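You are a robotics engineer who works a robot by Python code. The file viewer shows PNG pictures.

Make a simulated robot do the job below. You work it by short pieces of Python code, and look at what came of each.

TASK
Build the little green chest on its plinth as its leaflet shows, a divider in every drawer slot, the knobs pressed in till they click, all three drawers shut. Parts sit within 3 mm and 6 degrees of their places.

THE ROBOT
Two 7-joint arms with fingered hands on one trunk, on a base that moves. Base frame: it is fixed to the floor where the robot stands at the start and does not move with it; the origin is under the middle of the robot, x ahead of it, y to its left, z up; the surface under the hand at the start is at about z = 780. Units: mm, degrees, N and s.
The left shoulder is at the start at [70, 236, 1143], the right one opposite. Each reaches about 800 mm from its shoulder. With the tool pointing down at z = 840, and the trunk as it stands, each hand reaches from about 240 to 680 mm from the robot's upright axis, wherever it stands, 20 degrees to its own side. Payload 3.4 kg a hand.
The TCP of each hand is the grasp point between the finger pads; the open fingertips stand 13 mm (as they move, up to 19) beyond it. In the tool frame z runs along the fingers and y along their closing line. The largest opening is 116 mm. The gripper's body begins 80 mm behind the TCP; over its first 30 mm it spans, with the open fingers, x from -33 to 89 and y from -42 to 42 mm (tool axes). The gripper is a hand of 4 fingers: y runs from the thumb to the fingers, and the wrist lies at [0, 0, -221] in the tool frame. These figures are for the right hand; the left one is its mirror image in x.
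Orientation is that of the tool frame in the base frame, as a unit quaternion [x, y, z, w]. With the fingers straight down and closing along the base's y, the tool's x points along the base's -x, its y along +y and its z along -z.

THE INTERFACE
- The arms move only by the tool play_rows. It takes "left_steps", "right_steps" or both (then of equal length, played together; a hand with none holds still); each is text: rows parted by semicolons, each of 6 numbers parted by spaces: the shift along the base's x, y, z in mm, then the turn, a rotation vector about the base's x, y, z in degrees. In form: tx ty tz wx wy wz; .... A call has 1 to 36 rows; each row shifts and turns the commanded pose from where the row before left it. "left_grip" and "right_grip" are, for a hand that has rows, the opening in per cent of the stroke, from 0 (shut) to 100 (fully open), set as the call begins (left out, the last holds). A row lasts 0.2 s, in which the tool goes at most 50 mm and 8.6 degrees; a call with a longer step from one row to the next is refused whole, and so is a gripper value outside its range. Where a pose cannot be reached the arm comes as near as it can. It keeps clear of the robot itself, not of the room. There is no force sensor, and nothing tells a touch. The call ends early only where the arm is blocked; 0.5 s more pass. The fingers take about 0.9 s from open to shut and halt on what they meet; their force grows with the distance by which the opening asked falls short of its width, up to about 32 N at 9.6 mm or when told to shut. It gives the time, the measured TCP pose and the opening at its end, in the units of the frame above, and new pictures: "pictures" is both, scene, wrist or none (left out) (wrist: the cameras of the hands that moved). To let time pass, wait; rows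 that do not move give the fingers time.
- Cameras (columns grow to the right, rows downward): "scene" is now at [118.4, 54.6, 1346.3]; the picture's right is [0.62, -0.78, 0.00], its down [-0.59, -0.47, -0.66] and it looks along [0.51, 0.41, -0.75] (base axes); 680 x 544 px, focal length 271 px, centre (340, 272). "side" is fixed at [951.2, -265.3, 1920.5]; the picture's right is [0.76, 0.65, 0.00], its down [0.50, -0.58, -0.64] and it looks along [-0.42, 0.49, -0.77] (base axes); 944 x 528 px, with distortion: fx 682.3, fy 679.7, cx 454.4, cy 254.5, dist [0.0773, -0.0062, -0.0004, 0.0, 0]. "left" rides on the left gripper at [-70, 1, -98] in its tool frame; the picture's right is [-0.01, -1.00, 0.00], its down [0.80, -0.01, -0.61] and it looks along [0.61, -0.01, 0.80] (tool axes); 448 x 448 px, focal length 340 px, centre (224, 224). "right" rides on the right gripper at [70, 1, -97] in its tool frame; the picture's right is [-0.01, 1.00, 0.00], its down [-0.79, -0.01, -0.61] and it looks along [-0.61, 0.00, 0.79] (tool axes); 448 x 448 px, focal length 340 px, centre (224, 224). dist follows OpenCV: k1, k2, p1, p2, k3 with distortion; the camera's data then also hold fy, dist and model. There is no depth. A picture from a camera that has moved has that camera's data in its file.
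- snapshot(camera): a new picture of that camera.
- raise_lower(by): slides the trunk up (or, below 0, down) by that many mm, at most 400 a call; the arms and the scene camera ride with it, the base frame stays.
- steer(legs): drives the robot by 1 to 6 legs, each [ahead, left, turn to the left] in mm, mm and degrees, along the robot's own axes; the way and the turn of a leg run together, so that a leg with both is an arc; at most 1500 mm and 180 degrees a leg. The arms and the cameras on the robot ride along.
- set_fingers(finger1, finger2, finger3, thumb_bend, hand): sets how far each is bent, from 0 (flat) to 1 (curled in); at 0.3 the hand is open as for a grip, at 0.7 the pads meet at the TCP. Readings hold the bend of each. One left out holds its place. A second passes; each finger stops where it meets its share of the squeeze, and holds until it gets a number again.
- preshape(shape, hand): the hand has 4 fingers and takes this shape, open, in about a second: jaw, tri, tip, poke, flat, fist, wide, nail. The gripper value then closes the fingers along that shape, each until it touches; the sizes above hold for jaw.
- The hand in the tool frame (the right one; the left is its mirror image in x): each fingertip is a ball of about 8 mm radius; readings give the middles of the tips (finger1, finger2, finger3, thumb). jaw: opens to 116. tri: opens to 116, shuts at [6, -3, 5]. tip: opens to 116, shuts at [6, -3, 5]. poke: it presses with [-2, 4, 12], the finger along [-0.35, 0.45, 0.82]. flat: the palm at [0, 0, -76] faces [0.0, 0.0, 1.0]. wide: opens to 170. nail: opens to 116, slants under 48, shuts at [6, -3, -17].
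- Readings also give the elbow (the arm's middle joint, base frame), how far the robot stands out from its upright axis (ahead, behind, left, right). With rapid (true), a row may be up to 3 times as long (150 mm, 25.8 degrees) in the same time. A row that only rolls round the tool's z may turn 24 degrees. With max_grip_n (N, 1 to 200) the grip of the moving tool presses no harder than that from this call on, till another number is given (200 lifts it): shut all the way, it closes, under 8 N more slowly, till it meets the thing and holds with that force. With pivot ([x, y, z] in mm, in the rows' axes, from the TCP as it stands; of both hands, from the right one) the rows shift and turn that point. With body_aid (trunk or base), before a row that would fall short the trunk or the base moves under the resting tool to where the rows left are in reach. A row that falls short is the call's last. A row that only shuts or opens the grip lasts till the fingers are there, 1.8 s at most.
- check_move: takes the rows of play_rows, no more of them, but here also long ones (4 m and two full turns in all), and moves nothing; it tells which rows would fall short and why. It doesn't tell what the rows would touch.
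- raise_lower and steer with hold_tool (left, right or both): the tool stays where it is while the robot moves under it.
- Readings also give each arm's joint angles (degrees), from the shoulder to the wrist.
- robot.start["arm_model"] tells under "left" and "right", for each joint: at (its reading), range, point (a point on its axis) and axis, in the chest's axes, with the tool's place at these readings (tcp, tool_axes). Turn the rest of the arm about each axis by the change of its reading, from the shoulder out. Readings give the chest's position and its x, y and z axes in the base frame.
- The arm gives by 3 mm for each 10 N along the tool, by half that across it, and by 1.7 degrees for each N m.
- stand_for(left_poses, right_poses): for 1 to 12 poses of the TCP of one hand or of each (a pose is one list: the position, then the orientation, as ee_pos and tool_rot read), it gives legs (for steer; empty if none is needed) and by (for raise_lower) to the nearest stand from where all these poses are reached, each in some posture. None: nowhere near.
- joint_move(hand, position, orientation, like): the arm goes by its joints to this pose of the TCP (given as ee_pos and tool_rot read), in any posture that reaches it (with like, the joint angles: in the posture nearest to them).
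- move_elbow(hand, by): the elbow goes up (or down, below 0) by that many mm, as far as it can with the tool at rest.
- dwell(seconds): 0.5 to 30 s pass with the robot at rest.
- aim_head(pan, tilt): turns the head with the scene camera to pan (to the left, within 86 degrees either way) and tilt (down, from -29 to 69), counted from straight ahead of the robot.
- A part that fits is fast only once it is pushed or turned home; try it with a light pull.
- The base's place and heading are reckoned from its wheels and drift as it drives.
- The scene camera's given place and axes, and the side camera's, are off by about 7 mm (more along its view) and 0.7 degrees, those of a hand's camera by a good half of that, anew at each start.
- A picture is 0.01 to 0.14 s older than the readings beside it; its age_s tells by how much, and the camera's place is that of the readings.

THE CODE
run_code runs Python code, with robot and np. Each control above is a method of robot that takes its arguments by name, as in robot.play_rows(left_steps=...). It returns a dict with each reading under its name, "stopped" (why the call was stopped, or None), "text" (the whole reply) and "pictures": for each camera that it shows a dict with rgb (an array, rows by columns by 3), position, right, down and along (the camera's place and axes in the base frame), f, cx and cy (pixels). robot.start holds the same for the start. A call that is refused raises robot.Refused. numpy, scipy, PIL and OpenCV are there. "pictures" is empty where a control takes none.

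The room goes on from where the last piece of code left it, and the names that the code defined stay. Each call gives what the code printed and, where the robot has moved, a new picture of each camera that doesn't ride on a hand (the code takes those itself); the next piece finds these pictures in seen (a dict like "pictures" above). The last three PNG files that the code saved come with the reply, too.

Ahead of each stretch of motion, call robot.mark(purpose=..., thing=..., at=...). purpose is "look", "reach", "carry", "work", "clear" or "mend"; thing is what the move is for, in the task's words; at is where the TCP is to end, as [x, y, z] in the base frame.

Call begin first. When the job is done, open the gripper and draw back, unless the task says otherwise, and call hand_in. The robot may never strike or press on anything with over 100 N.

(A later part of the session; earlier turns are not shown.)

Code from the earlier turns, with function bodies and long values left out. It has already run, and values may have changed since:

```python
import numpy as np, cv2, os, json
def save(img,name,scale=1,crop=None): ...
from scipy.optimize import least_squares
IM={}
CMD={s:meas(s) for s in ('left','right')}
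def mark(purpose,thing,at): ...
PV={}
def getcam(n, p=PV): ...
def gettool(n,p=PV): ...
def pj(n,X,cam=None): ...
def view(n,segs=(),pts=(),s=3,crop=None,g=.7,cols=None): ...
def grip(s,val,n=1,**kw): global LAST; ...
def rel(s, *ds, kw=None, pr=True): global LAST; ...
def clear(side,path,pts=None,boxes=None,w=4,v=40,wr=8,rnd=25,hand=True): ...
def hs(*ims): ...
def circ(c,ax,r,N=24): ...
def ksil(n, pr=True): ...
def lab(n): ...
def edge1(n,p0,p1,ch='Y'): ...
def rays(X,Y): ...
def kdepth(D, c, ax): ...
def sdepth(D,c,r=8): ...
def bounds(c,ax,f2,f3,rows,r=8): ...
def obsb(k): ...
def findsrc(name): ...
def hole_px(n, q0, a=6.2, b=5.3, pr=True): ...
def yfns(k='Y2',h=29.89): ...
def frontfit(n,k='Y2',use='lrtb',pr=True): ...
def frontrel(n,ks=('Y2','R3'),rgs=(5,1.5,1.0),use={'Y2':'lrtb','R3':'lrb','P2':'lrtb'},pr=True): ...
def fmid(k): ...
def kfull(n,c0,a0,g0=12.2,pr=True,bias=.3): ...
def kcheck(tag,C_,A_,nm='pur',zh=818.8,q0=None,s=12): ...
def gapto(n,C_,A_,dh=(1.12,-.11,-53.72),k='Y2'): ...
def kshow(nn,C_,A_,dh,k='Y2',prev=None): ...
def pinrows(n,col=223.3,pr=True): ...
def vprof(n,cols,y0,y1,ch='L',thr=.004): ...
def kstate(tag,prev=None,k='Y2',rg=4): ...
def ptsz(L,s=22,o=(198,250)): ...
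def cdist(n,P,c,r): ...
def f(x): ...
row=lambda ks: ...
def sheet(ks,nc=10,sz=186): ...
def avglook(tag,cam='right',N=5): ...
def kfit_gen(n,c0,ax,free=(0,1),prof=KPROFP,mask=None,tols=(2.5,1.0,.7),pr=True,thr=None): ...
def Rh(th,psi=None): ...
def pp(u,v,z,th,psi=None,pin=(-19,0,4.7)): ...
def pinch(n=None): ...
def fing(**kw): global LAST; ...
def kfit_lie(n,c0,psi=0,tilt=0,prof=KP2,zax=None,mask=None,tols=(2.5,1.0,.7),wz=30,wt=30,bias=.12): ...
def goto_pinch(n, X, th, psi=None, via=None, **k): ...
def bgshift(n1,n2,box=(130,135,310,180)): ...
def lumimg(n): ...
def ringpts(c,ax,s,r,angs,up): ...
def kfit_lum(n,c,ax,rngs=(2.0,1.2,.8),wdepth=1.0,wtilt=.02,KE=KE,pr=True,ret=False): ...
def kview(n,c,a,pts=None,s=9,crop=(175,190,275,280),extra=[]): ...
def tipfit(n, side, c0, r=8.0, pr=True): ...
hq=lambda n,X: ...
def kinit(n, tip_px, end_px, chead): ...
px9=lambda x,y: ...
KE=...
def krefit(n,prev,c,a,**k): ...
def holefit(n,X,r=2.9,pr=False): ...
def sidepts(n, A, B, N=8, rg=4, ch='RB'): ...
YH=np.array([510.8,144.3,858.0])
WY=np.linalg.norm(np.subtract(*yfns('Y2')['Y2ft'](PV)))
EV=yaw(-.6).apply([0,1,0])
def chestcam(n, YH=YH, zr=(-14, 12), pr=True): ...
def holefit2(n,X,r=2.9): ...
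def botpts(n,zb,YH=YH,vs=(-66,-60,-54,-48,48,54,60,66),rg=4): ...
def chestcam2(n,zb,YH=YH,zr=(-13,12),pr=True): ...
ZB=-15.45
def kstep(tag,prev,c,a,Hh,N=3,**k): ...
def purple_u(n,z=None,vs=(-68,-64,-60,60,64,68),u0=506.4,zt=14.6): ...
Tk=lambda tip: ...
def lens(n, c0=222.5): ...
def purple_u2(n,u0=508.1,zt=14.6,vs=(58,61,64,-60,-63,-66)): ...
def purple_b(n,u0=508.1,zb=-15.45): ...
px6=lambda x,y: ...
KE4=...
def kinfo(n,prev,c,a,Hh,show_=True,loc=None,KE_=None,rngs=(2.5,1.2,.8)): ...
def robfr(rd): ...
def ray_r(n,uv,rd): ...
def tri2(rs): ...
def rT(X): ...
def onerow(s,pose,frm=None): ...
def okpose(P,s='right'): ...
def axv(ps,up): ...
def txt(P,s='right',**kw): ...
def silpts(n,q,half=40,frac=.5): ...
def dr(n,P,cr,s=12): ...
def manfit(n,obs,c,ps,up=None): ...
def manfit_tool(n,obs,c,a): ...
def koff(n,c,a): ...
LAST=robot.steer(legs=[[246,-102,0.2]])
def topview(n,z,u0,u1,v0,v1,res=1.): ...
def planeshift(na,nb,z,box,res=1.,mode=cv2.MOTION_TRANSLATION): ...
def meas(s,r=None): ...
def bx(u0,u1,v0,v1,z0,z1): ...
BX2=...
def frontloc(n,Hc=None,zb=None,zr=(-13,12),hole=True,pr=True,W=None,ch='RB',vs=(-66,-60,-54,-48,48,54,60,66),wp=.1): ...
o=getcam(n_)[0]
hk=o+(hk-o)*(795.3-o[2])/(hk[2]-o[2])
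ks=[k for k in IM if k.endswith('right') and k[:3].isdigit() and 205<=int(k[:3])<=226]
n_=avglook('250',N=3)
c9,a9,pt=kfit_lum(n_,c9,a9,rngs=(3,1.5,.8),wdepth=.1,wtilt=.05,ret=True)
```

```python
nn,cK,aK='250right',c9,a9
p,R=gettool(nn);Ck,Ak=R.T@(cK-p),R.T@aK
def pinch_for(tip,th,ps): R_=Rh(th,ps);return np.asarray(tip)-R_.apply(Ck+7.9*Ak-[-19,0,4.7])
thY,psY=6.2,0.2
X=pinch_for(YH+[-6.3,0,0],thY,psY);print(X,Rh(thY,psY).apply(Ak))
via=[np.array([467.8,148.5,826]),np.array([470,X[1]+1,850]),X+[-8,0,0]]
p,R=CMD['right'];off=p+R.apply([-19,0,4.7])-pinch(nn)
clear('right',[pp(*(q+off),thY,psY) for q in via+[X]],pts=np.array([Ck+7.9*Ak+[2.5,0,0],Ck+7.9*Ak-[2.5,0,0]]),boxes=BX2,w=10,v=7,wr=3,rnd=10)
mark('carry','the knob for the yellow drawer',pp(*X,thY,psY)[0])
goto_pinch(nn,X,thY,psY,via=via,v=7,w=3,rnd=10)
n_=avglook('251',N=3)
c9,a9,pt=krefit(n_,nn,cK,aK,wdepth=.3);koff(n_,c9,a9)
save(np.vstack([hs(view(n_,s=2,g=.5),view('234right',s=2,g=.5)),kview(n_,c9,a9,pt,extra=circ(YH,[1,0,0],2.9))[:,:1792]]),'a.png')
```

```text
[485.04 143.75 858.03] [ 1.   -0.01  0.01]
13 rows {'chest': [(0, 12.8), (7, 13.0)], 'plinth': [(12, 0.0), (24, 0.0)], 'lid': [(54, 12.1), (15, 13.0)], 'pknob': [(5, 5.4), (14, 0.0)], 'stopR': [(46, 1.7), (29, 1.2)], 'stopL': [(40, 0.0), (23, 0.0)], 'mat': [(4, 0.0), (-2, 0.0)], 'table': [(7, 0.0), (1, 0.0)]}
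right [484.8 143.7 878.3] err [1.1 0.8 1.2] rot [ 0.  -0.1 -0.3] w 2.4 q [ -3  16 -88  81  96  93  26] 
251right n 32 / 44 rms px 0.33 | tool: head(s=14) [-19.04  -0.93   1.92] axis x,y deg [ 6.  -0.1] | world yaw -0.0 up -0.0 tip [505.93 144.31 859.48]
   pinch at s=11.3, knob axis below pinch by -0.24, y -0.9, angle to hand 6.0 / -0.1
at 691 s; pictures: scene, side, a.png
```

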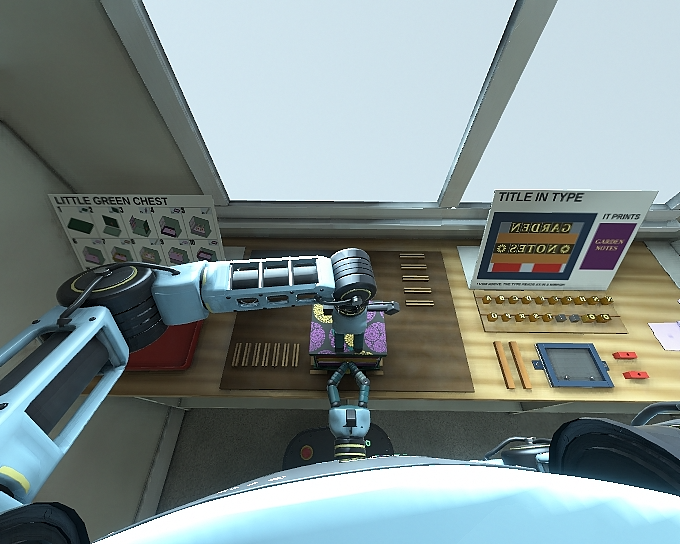

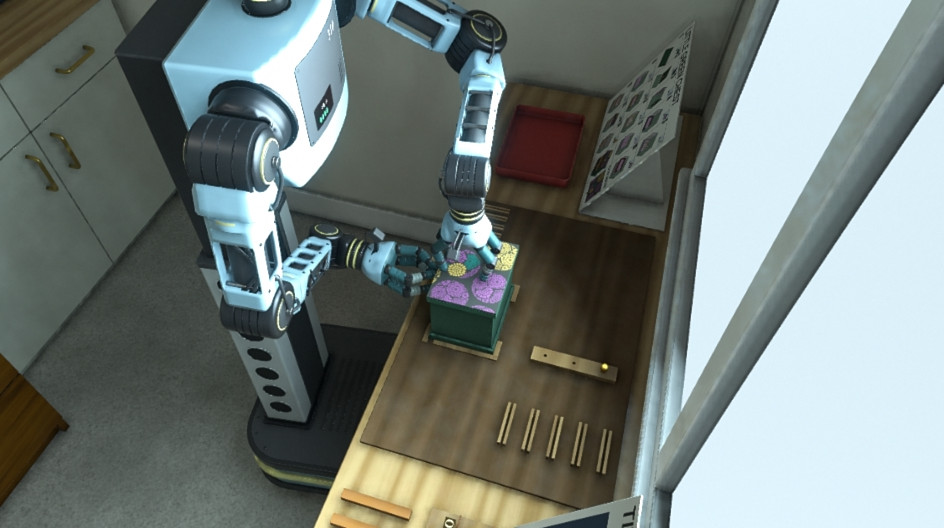

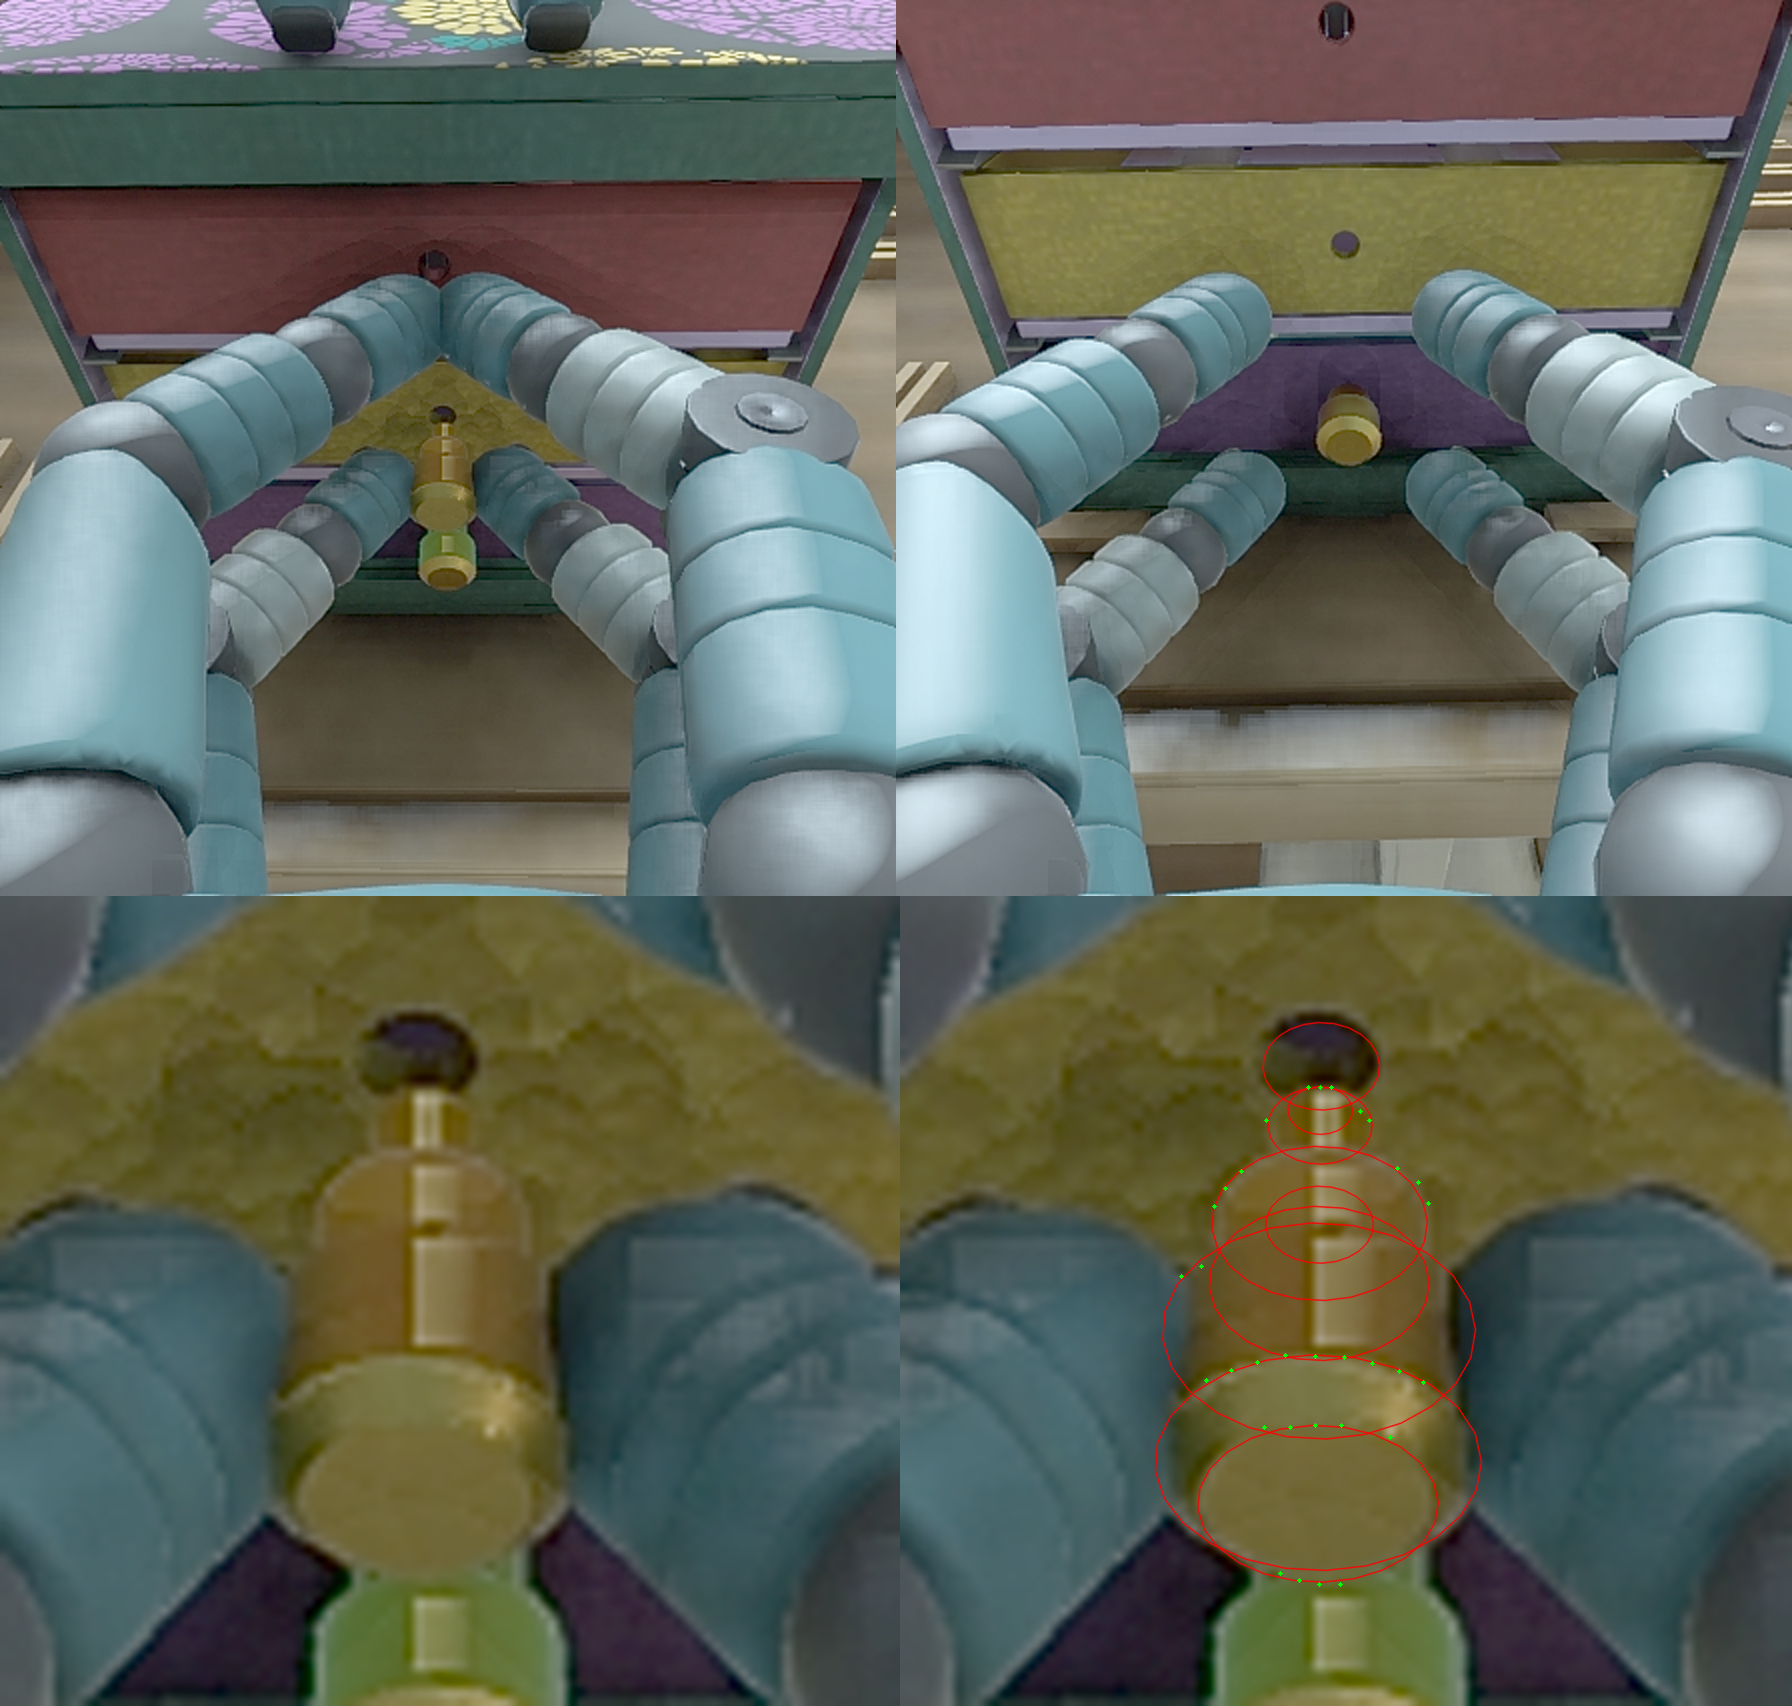

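```python
def evy(yw): t=np.radians(yw);return np.array([-np.sin(t),np.cos(t),0])
def frontobs(n,Hc,yw,zb=ZB,zr=(-13,10),rg=2.5,vs=(-68,-64,-60,-56,-50,50,56,60,64,68),W=None):
    W=W or WY;ev=evy(yw);E=[sidepts(n,Hc+sg*ev*W/2+[0,0,zr[0]],Hc+sg*ev*W/2+[0,0,zr[1]],rg=rg) for sg in (1,-1)];B_=[]
    for v_ in vs:
        q=pj(n,Hc+ev*v_+[0,0,zb])
        if 3<q[0]<444 and rg<q[1]<440: B_.append(edge1(n,q-[0,rg],q+[0,rg],'RB'))
    return E+[np.array(B_)]
def frontres(n,ob_,Hc,yw,cam,zb=ZB,W=None):
    W=W or WY;ev=evy(yw);r_=[]
    for (A,B),P in zip([(Hc+sg*ev*W/2+[0,0,-15],Hc+sg*ev*W/2+[0,0,12]) for sg in (1,-1)]+[(Hc+ev*70+[0,0,zb],Hc-ev*70+[0,0,zb])],ob_):
        if len(P): A,B=pj(n,A,cam),pj(n,B,cam);t=(B-A)/np.linalg.norm(B-A);r_+=list((P-A)@[-t[1],t[0]])
    return r_
print(np.degrees(np.arctan2(-EV[0],EV[1])))
frontloc('234right');x=np.array([507.5,146,897,-.7,ZB])
hq=hole_px('234right',(219.8,10.7),9,10)[0]
for rg in (8,4,2.5):
    ob_=frontobs('234right',x[:3],x[3],x[4],zr=(-13,-4),rg=rg,vs=np.linspace(-66,66,16))
    s_=least_squares(lambda x:np.r_[frontres('234right',ob_,x[:3],x[3],getcam('234right'),x[4]),(pj('234right',x[:3])-hq)*2],x,loss='soft_l1',f_scale=.3);x=s_.x
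print('red',x.round(2),[len(o) for o in ob_],np.sqrt(np.mean(s_.fun**2)).round(2))
RH,RYW,RZB=x[:3].copy(),x[3],x[4]
yq=hole_px('251right',(221.2,206.6),6.4,4.9)[0];rq=hole_px('251right',(216.7,131.8),7.6,7.2)[0]
def redloc(n,yq=None,pr=True,wp=.1,zr=(-13,7),vs=(-68,-64,-60,-56,56,60,64,68)):
    for i in range(6): PV[f'i_{n}_{i}']=0.
    for rg in (6,2.5):
        ob_=frontobs(n,RH,RYW,RZB,rg=rg,zr=zr,vs=vs);x0=np.array([PV[f'i_{n}_{i}'] for i in range(3)])
        def f(x):
            o,R=getcam(n);cam=(o+x,R);return np.r_[(x+x0)*wp,frontres(n,ob_,RH,RYW,cam,RZB),[] if yq is None else (pj(n,YH,cam)-yq)*3]
        s_=least_squares(f,np.zeros(3),loss='soft_l1',f_scale=.3)
        for i in range(3): PV[f'i_{n}_{i}']+=s_.x[i]
    if pr: print(n,'shift',np.round([PV[f'i_{n}_{i}'] for i in range(3)],2),[len(e) for e in ob_],'rms',np.sqrt(np.mean(s_.fun**2)).round(2))
p,R=gettool('251right');C1,A1=R.T@(c9-p),R.T@a9
redloc('251right');print('yellow hole res',pj('251right',YH)-yq,'red',pj('251right',RH)-rq)
p,R=gettool('251right');print('hole - tip',YH-(p+R@(C1+7.9*A1)),YH-(p+R@(Ck+7.9*Ak)))
redloc('251right',yq);print('yellow hole res',pj('251right',YH)-yq,'red',pj('251right',RH)-rq)
p,R=gettool('251right');print('hole - tip',YH-(p+R@(C1+7.9*A1)),YH-(p+R@(Ck+7.9*Ak)),R@Ak,pinch('251right'))
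save(hs(view('250right',s=9,crop=(175,190,275,280),g=.5),view('251right',s=9,crop=(175,190,275,280),g=.5)),'a.png')
```

```text
-0.6000000000000001
234right shift [-0.63 -0.15 -0.3 ] [8, 8] 8 rms 0.25 hole res [ 0.06 -0.2 ]
234right hole px [219.82   9.49] axes 8.66 9.85
red [509.2  145.44 896.68  -0.82 -15.22] [6, 8, 16] 0.19
251right hole px [220.78 207.53] axes 6.86 5.07
251right hole px [216.46 132.61] axes 8.14 8.03
251right shift [-0.58  0.15 -0.18] [8, 8, 8] rms 0.22
yellow hole res [ 0.86 -0.21] red [ 0.15 -1.88]
hole - tip [ 5.45 -0.16 -1.3 ] [ 5.12  0.32 -1.08]
251right shift [-0.57  0.12 -0.14] [8, 8, 8] rms 0.5
yellow hole res [ 0.79 -0.12] red [ 0.07 -1.77]
hole - tip [ 5.43 -0.13 -1.33] [ 5.1   0.35 -1.11] [ 1.   -0.02  0.01] [486.24 143.51 859.08]
at 691 s; pictures: a.png
```

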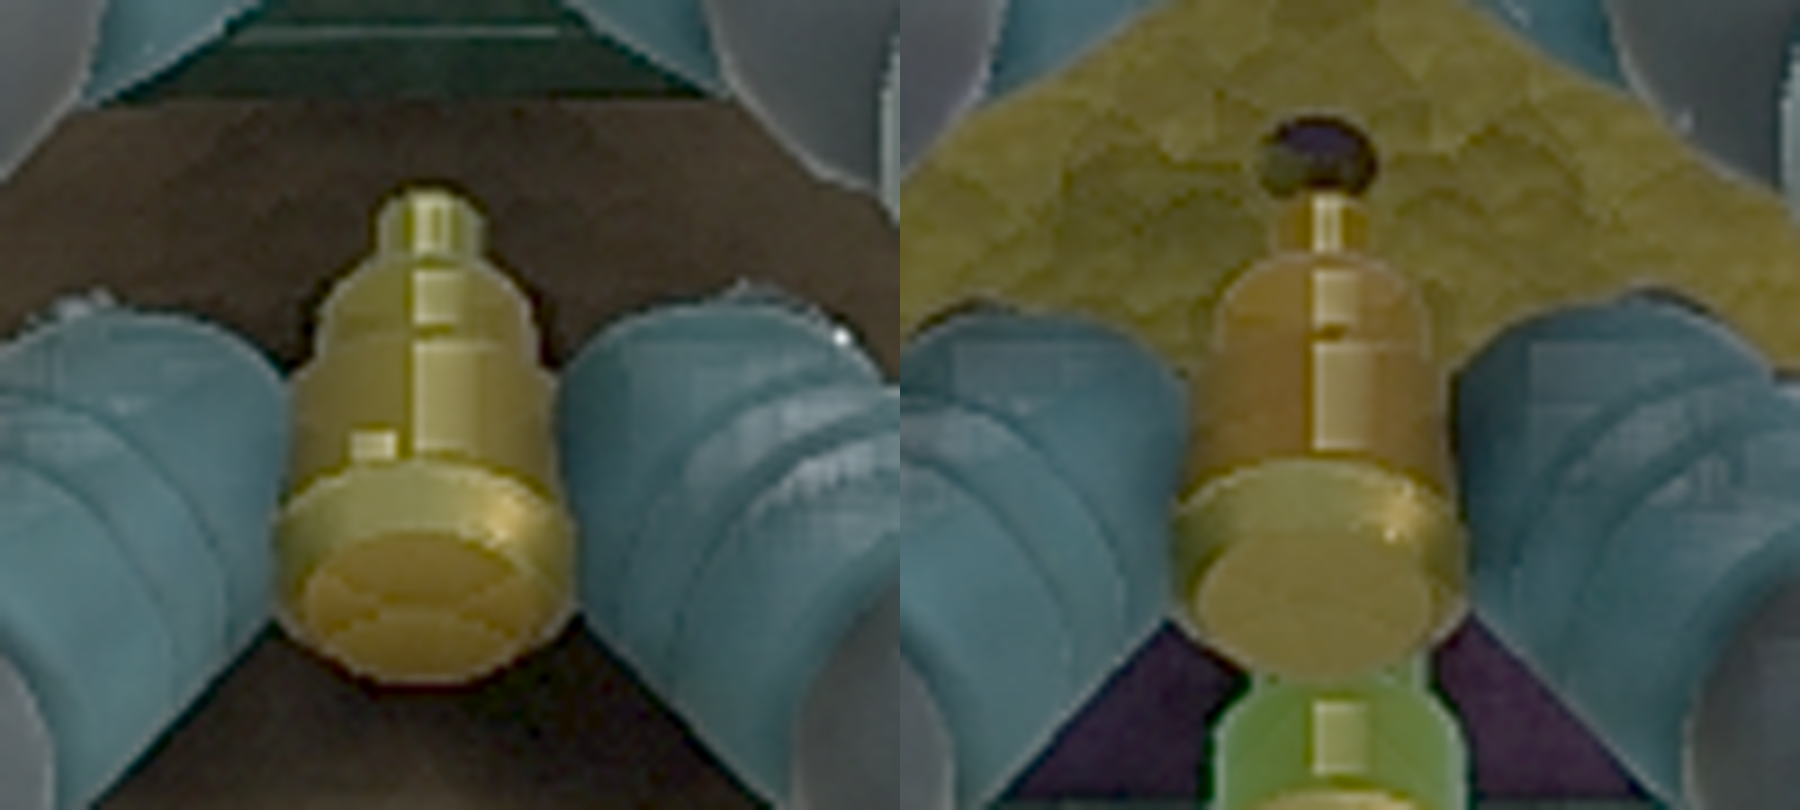

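```python
YH2=YH+[0,.3,0]
def ystep(tag,N=3,KE_=None,loc=None,Hh=None,fit=True):
    global nn,cK,aK
    Hh=YH2 if Hh is None else Hh
    n=avglook(tag,N=N);(loc or redloc)(n);p,R=gettool(n);cp=CMD['right'][0]+CMD['right'][1].apply([-19,0,4.7])
    c_,a_,pt=krefit(n,nn,cK,aK,rngs=(2,1.2,.8),wdepth=.5,KE=KE_ or KE4)
    print('   pinch',pinch(n).round(2),'pinch-cmd',(pinch(n)-cp).round(2),'hole-tip fit',(Hh-c_-7.9*a_).round(2),'rigid',(Hh-p-R@(Ck+7.9*Ak)).round(2),'tips',LAST['right_fingertips'][1:3])
    save(np.vstack([hs(view(nn,s=9,crop=(175,190,275,280),g=.5),view(n,s=2,g=.5)[:810]),kview(n,c_,a_,pt,extra=circ(Hh,[1,0,0],2.9))[:,:1796]]),'b.png');nn,cK,aK=n,c_,a_
nn='251right';p,R=gettool(nn);cK,aK=p+R@Ck,R@Ak
mark('work','put the knob into the yellow drawer',CMD['right'][0]+[4,.3,-1.1])
r=rel('right',(.6,.15,-.5),(1.2,.15,-.5),(1.2,0,-.1),(.7,0,0))
ystep('252',KE_=KE)
```

```text
right [486.7 143.7 876.5] err [-0.7  0.5  0.5] rot [ 0.  -0.1 -0.3] w 2.4 q [ -3  15 -88  80  96  93  26] 
252right shift [-0.25  0.03 -0.89] [8, 8, 8] rms 0.25
252right n 32 / 44 rms px 0.19 | tool: head(s=14) [-16.72  -0.9   -0.93] axis x,y deg [4.9 0.4] | world yaw -0.5 up -1.2 tip [505.92 144.21 859.04]
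   pinch [489.38 143.49 856.62] pinch-cmd [-0.64  0.32  0.04] hole-tip fit [ 4.88  0.39 -1.04] rigid [1.96 0.68 1.36] tips [[-19.0, 11.1, 6.4], [-19.2, -14.2, 4.7]]
at 692 s; pictures: scene, side, b.png
```

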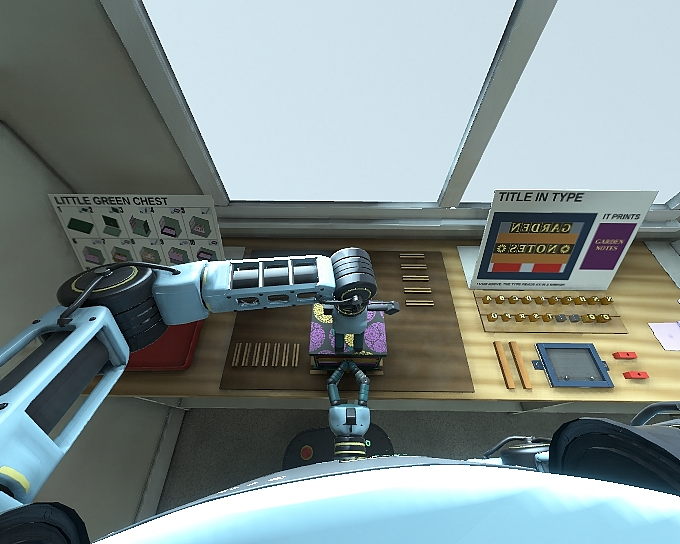

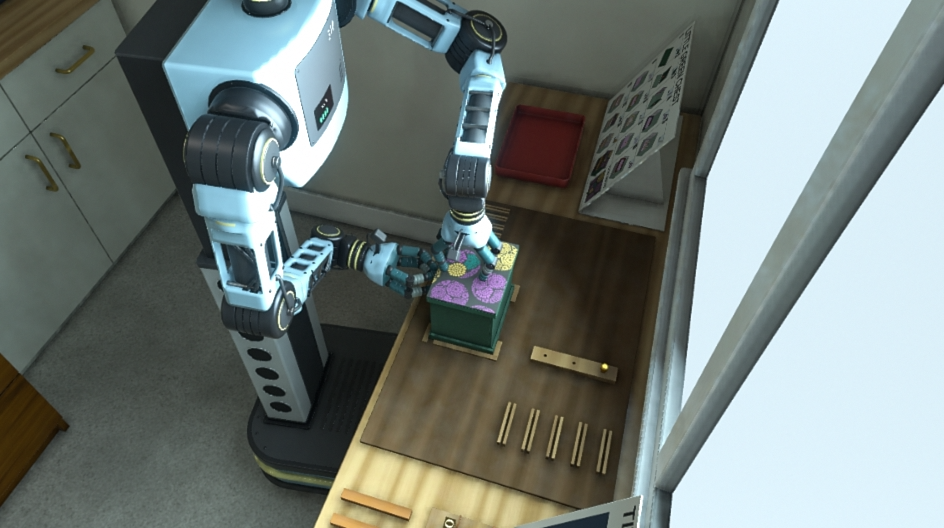

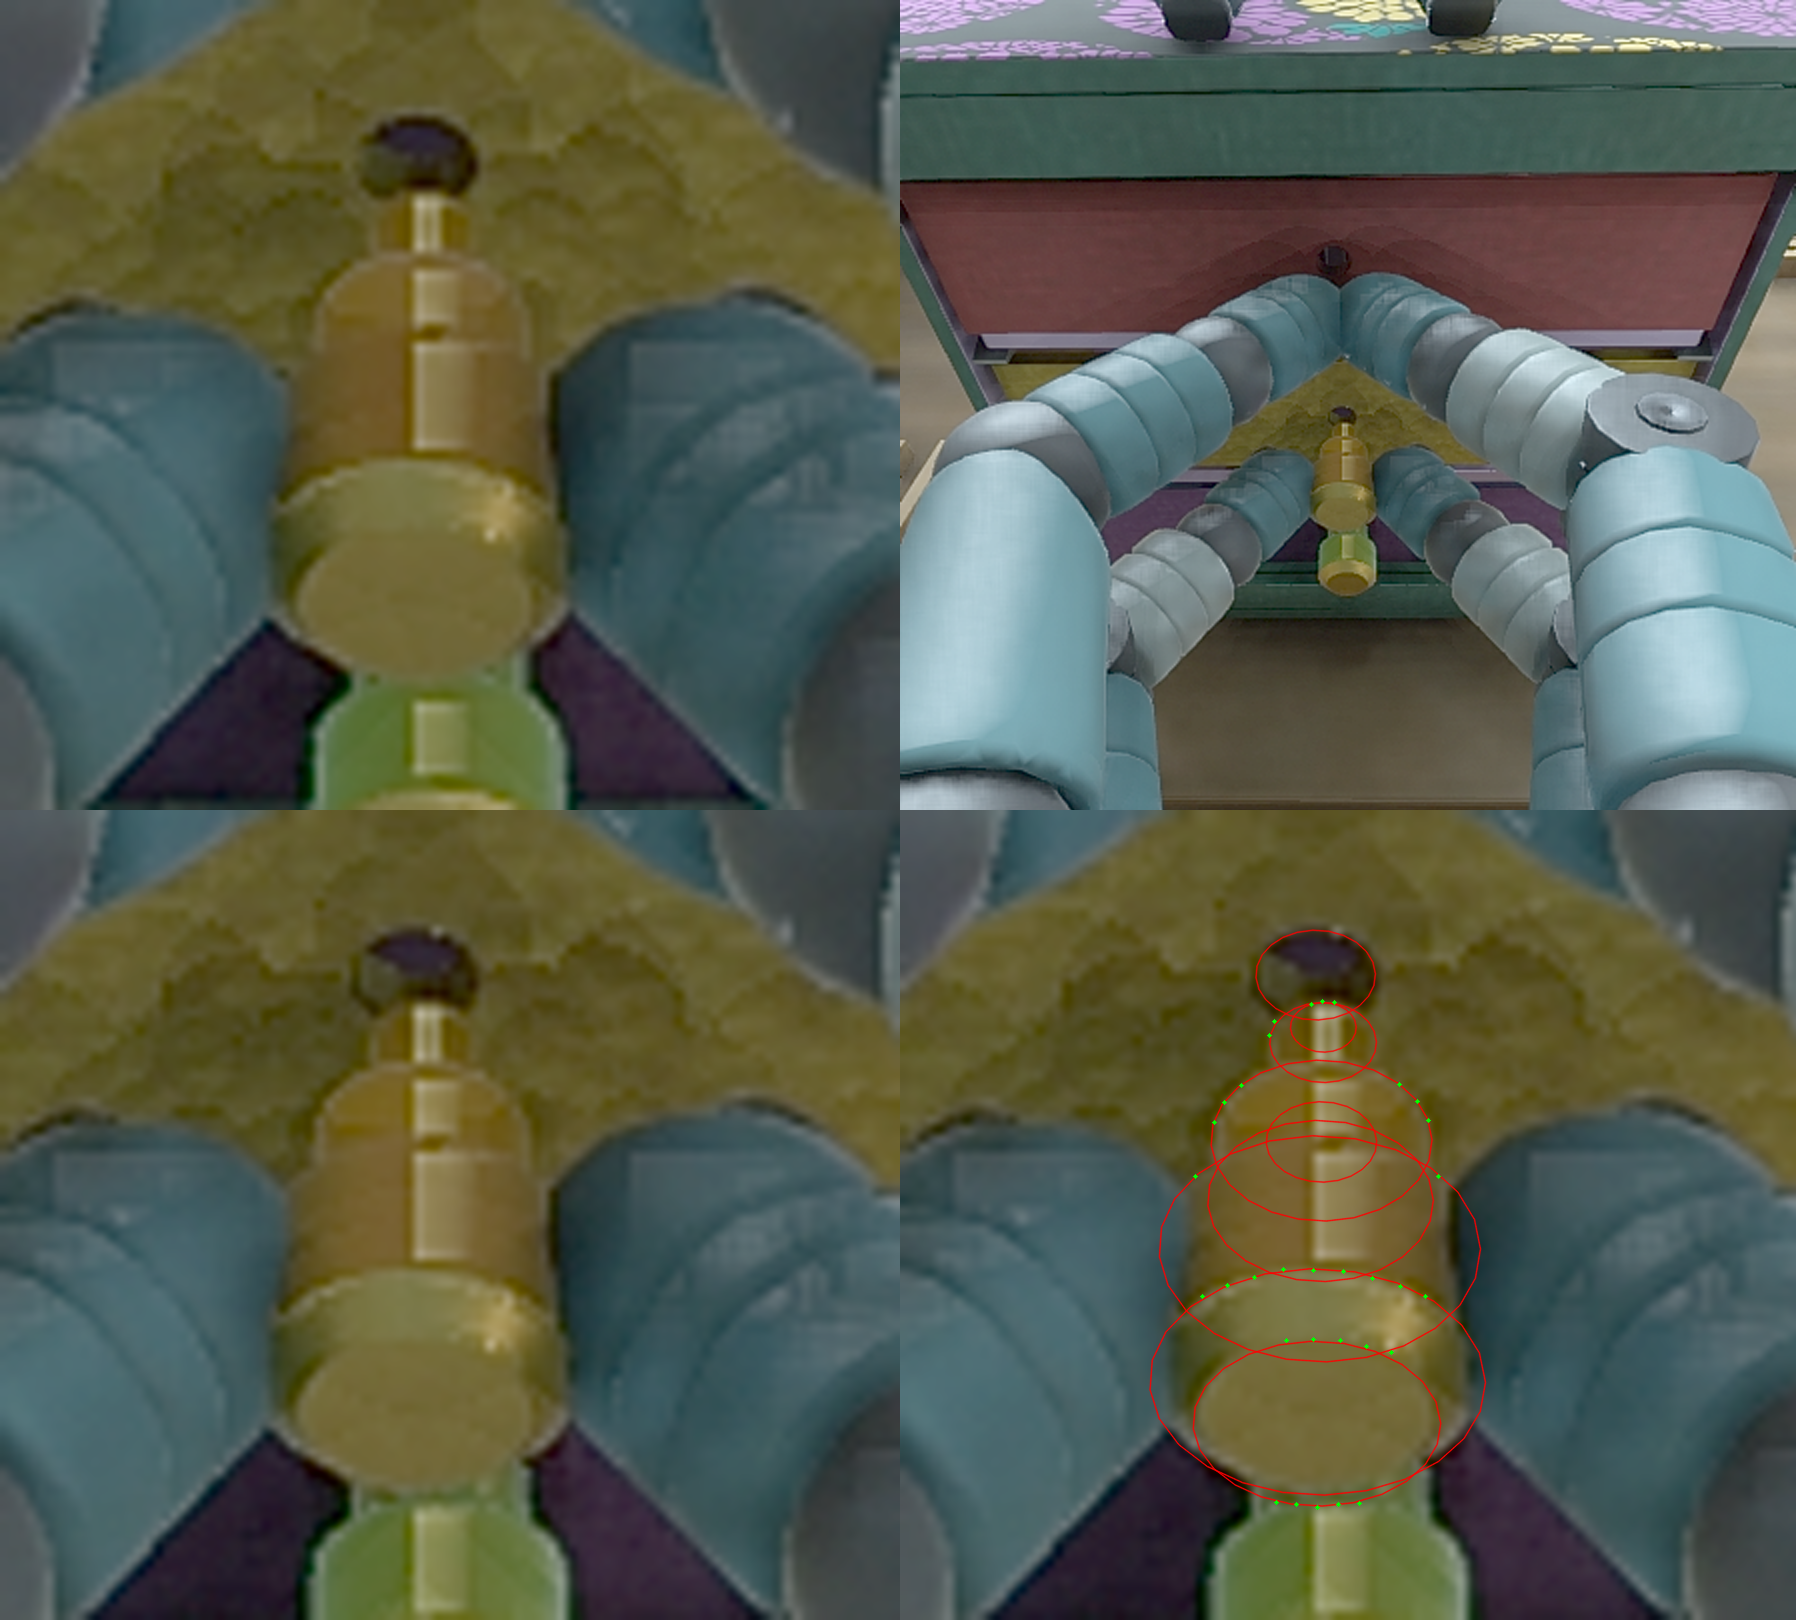

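```python
p,R=gettool(nn);cK,aK=p+R@Ck,R@Ak
r=rel('right',(.3,.2,.35),(.4,.2,.35))
ystep('253',KE_=KE);p,R=gettool(nn);cK,aK=p+R@Ck,R@Ak
```

```text
right [486.9 143.  877.8] err [-1.2 -0.6  1.1] rot [ 0.1 -0.1 -0.3] w 2.4 q [ -3  15 -88  80  96  93  26] 
253right shift [ 0.18  0.66 -0.47] [8, 8, 8] rms 0.3
253right n 36 / 44 rms px 0.26 | tool: head(s=14) [-19.64  -0.97   2.67] axis x,y deg [6.1 0.3] | world yaw -0.3 up -0.0 tip [509.13 144.48 857.18]
   pinch [489.31 143.63 857.61] pinch-cmd [-1.42  0.06  0.33] hole-tip fit [1.67 0.12 0.82] rigid [2.03 0.49 0.4 ] tips [[-19.0, 11.1, 6.4], [-19.2, -14.2, 4.7]]
at 693 s; pictures: scene, side, b.png
```

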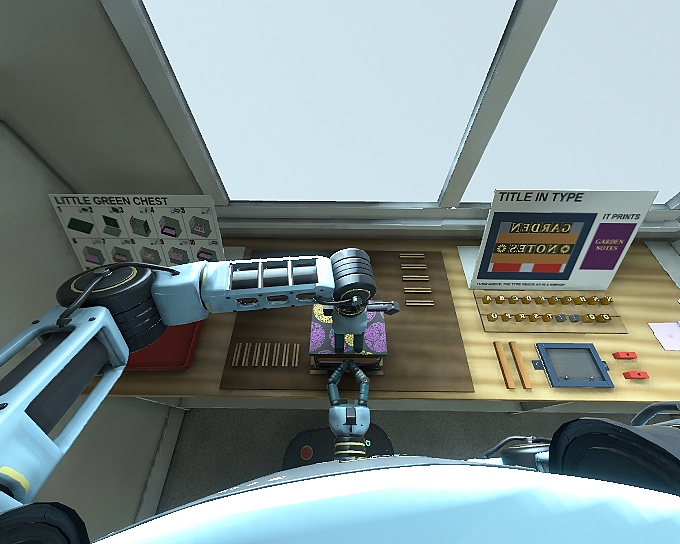

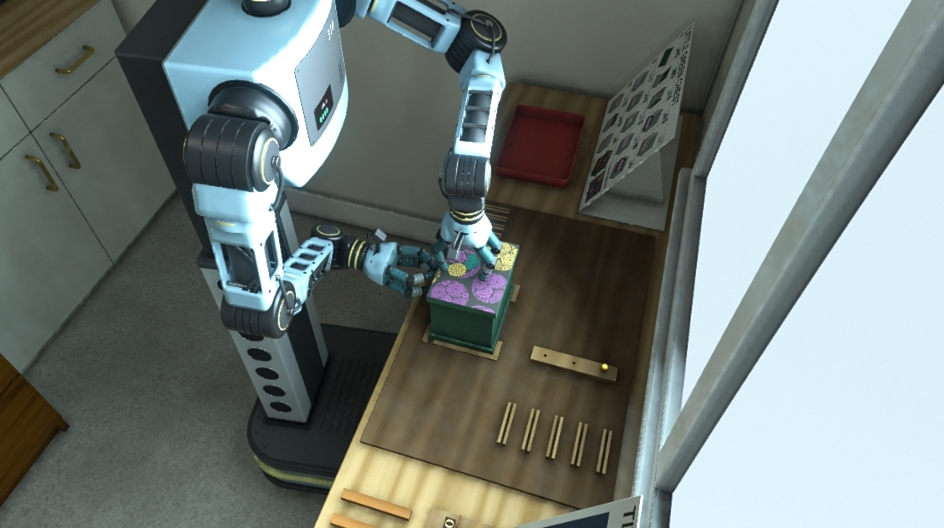

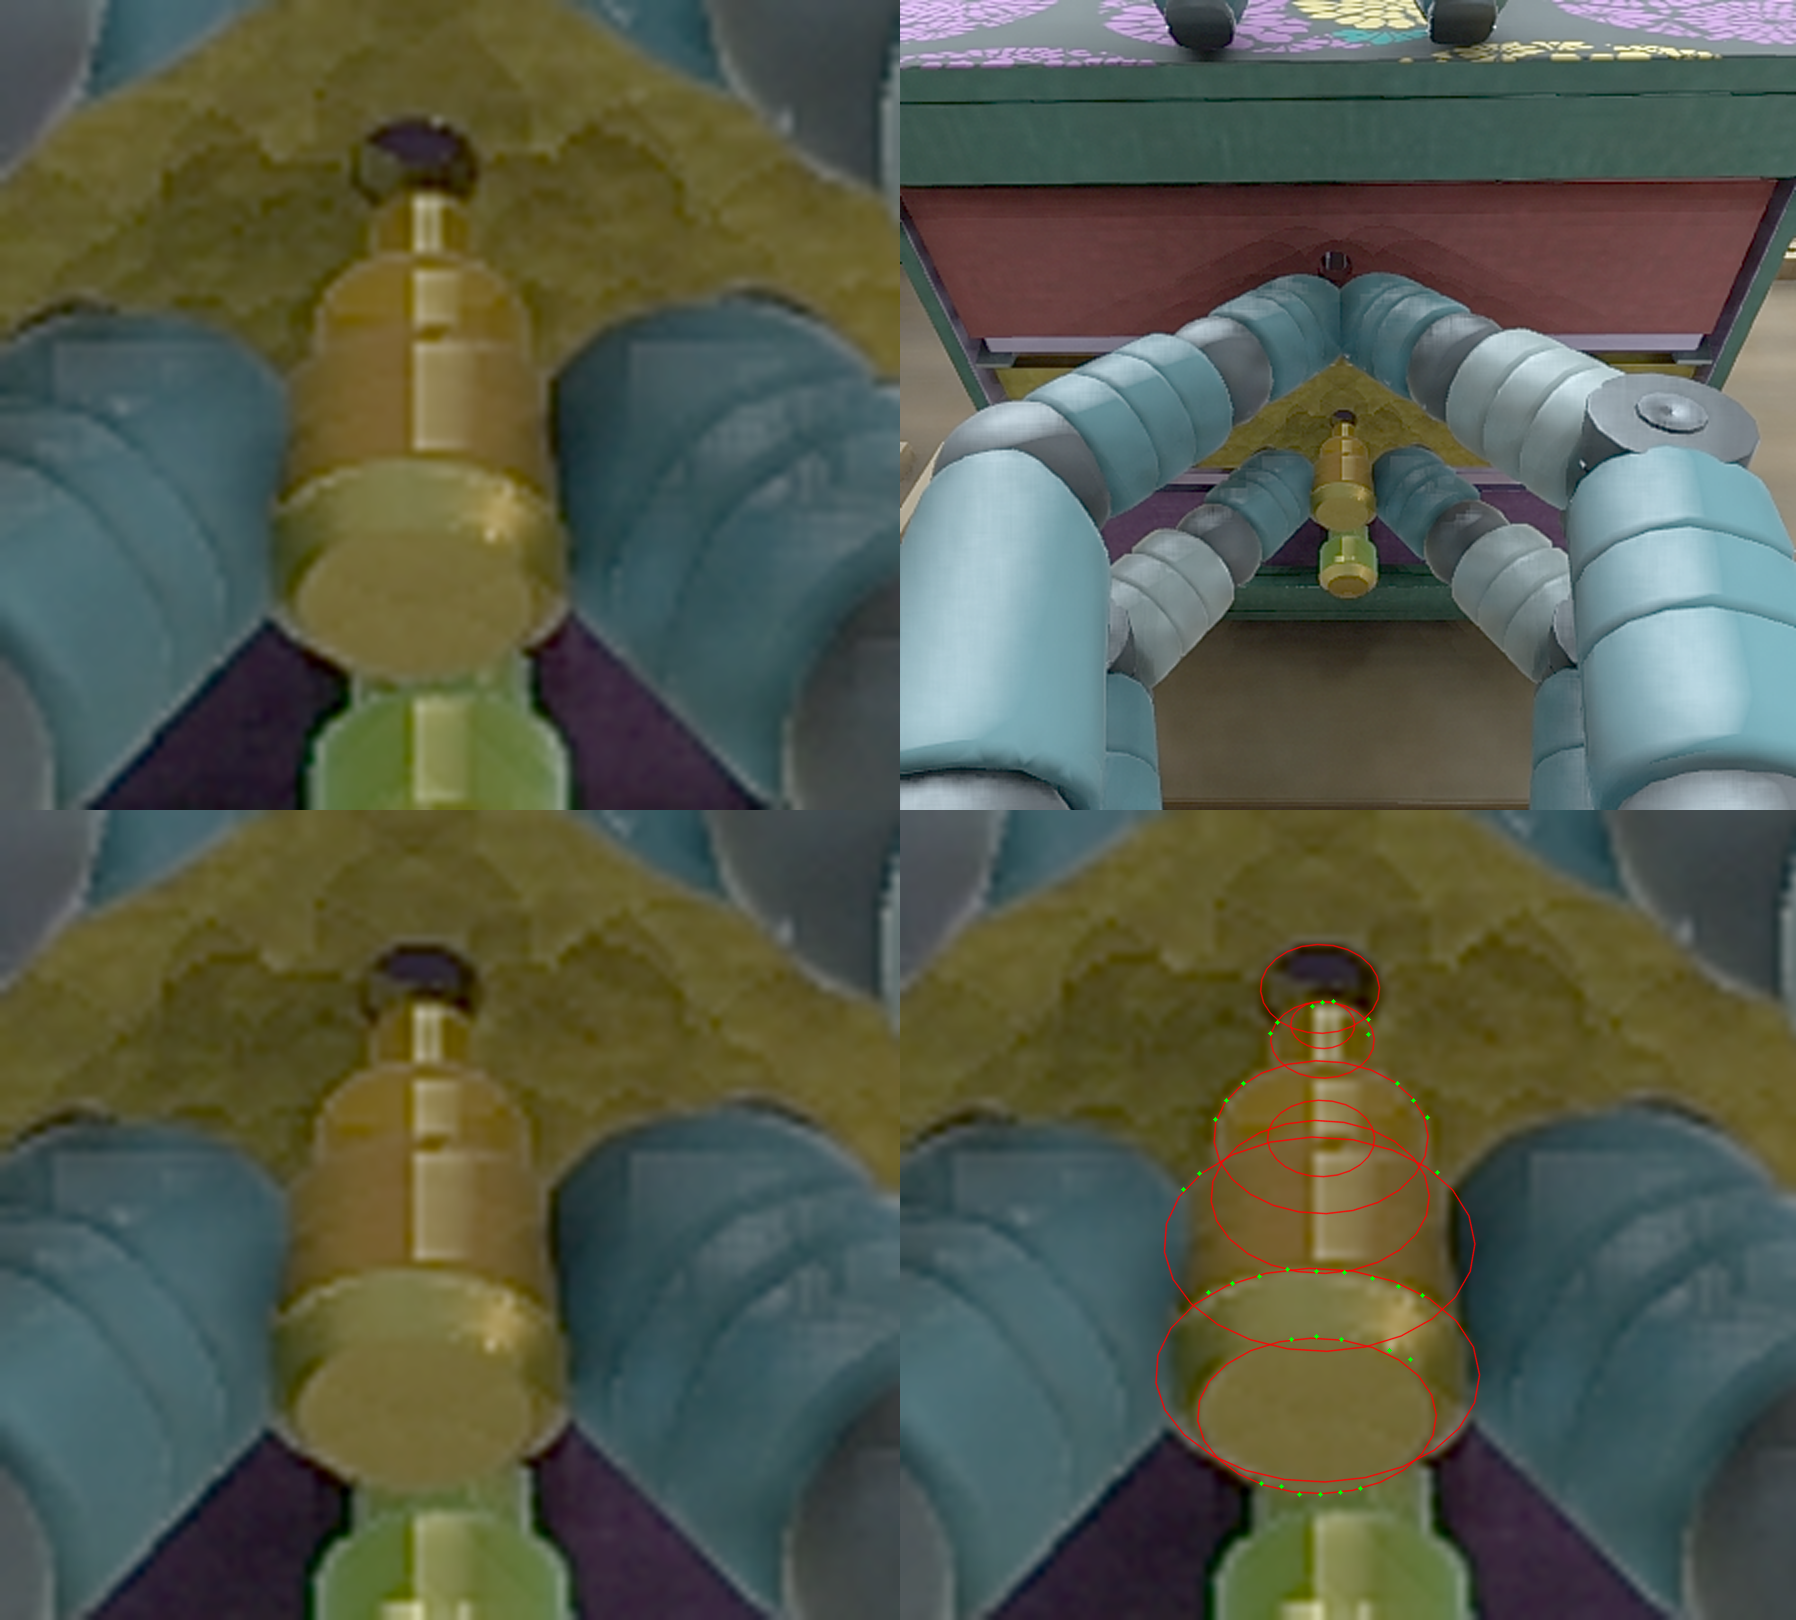

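```python
r=rel('right',(.6,.05,.1),(1.0,.05,.1),(.8,0,0))
ystep('254')
```

```text
right [490.3 143.3 877.2] err [-0.2 -0.3  0.3] rot [ 0.1  0.  -0.2] w 2.4 q [ -2  16 -87  80  96  92  26] 
254right shift [-0.4   0.4  -0.27] [7, 8, 8] rms 0.21
254right n 35 / 39 rms px 0.21 | tool: head(s=14) [-19.72  -1.06   2.54] axis x,y deg [4.8 0.4] | world yaw -0.4 up -1.2 tip [512.03 144.52 857.27]
   pinch [492.35 143.61 858.2 ] pinch-cmd [-0.78 -0.06  0.72] hole-tip fit [-1.23  0.08  0.73] rigid [-1.01  0.52 -0.27] tips [[-19.0, 11.1, 6.4], [-19.2, -14.2, 4.7]]
at 695 s; pictures: scene, side, b.png
```

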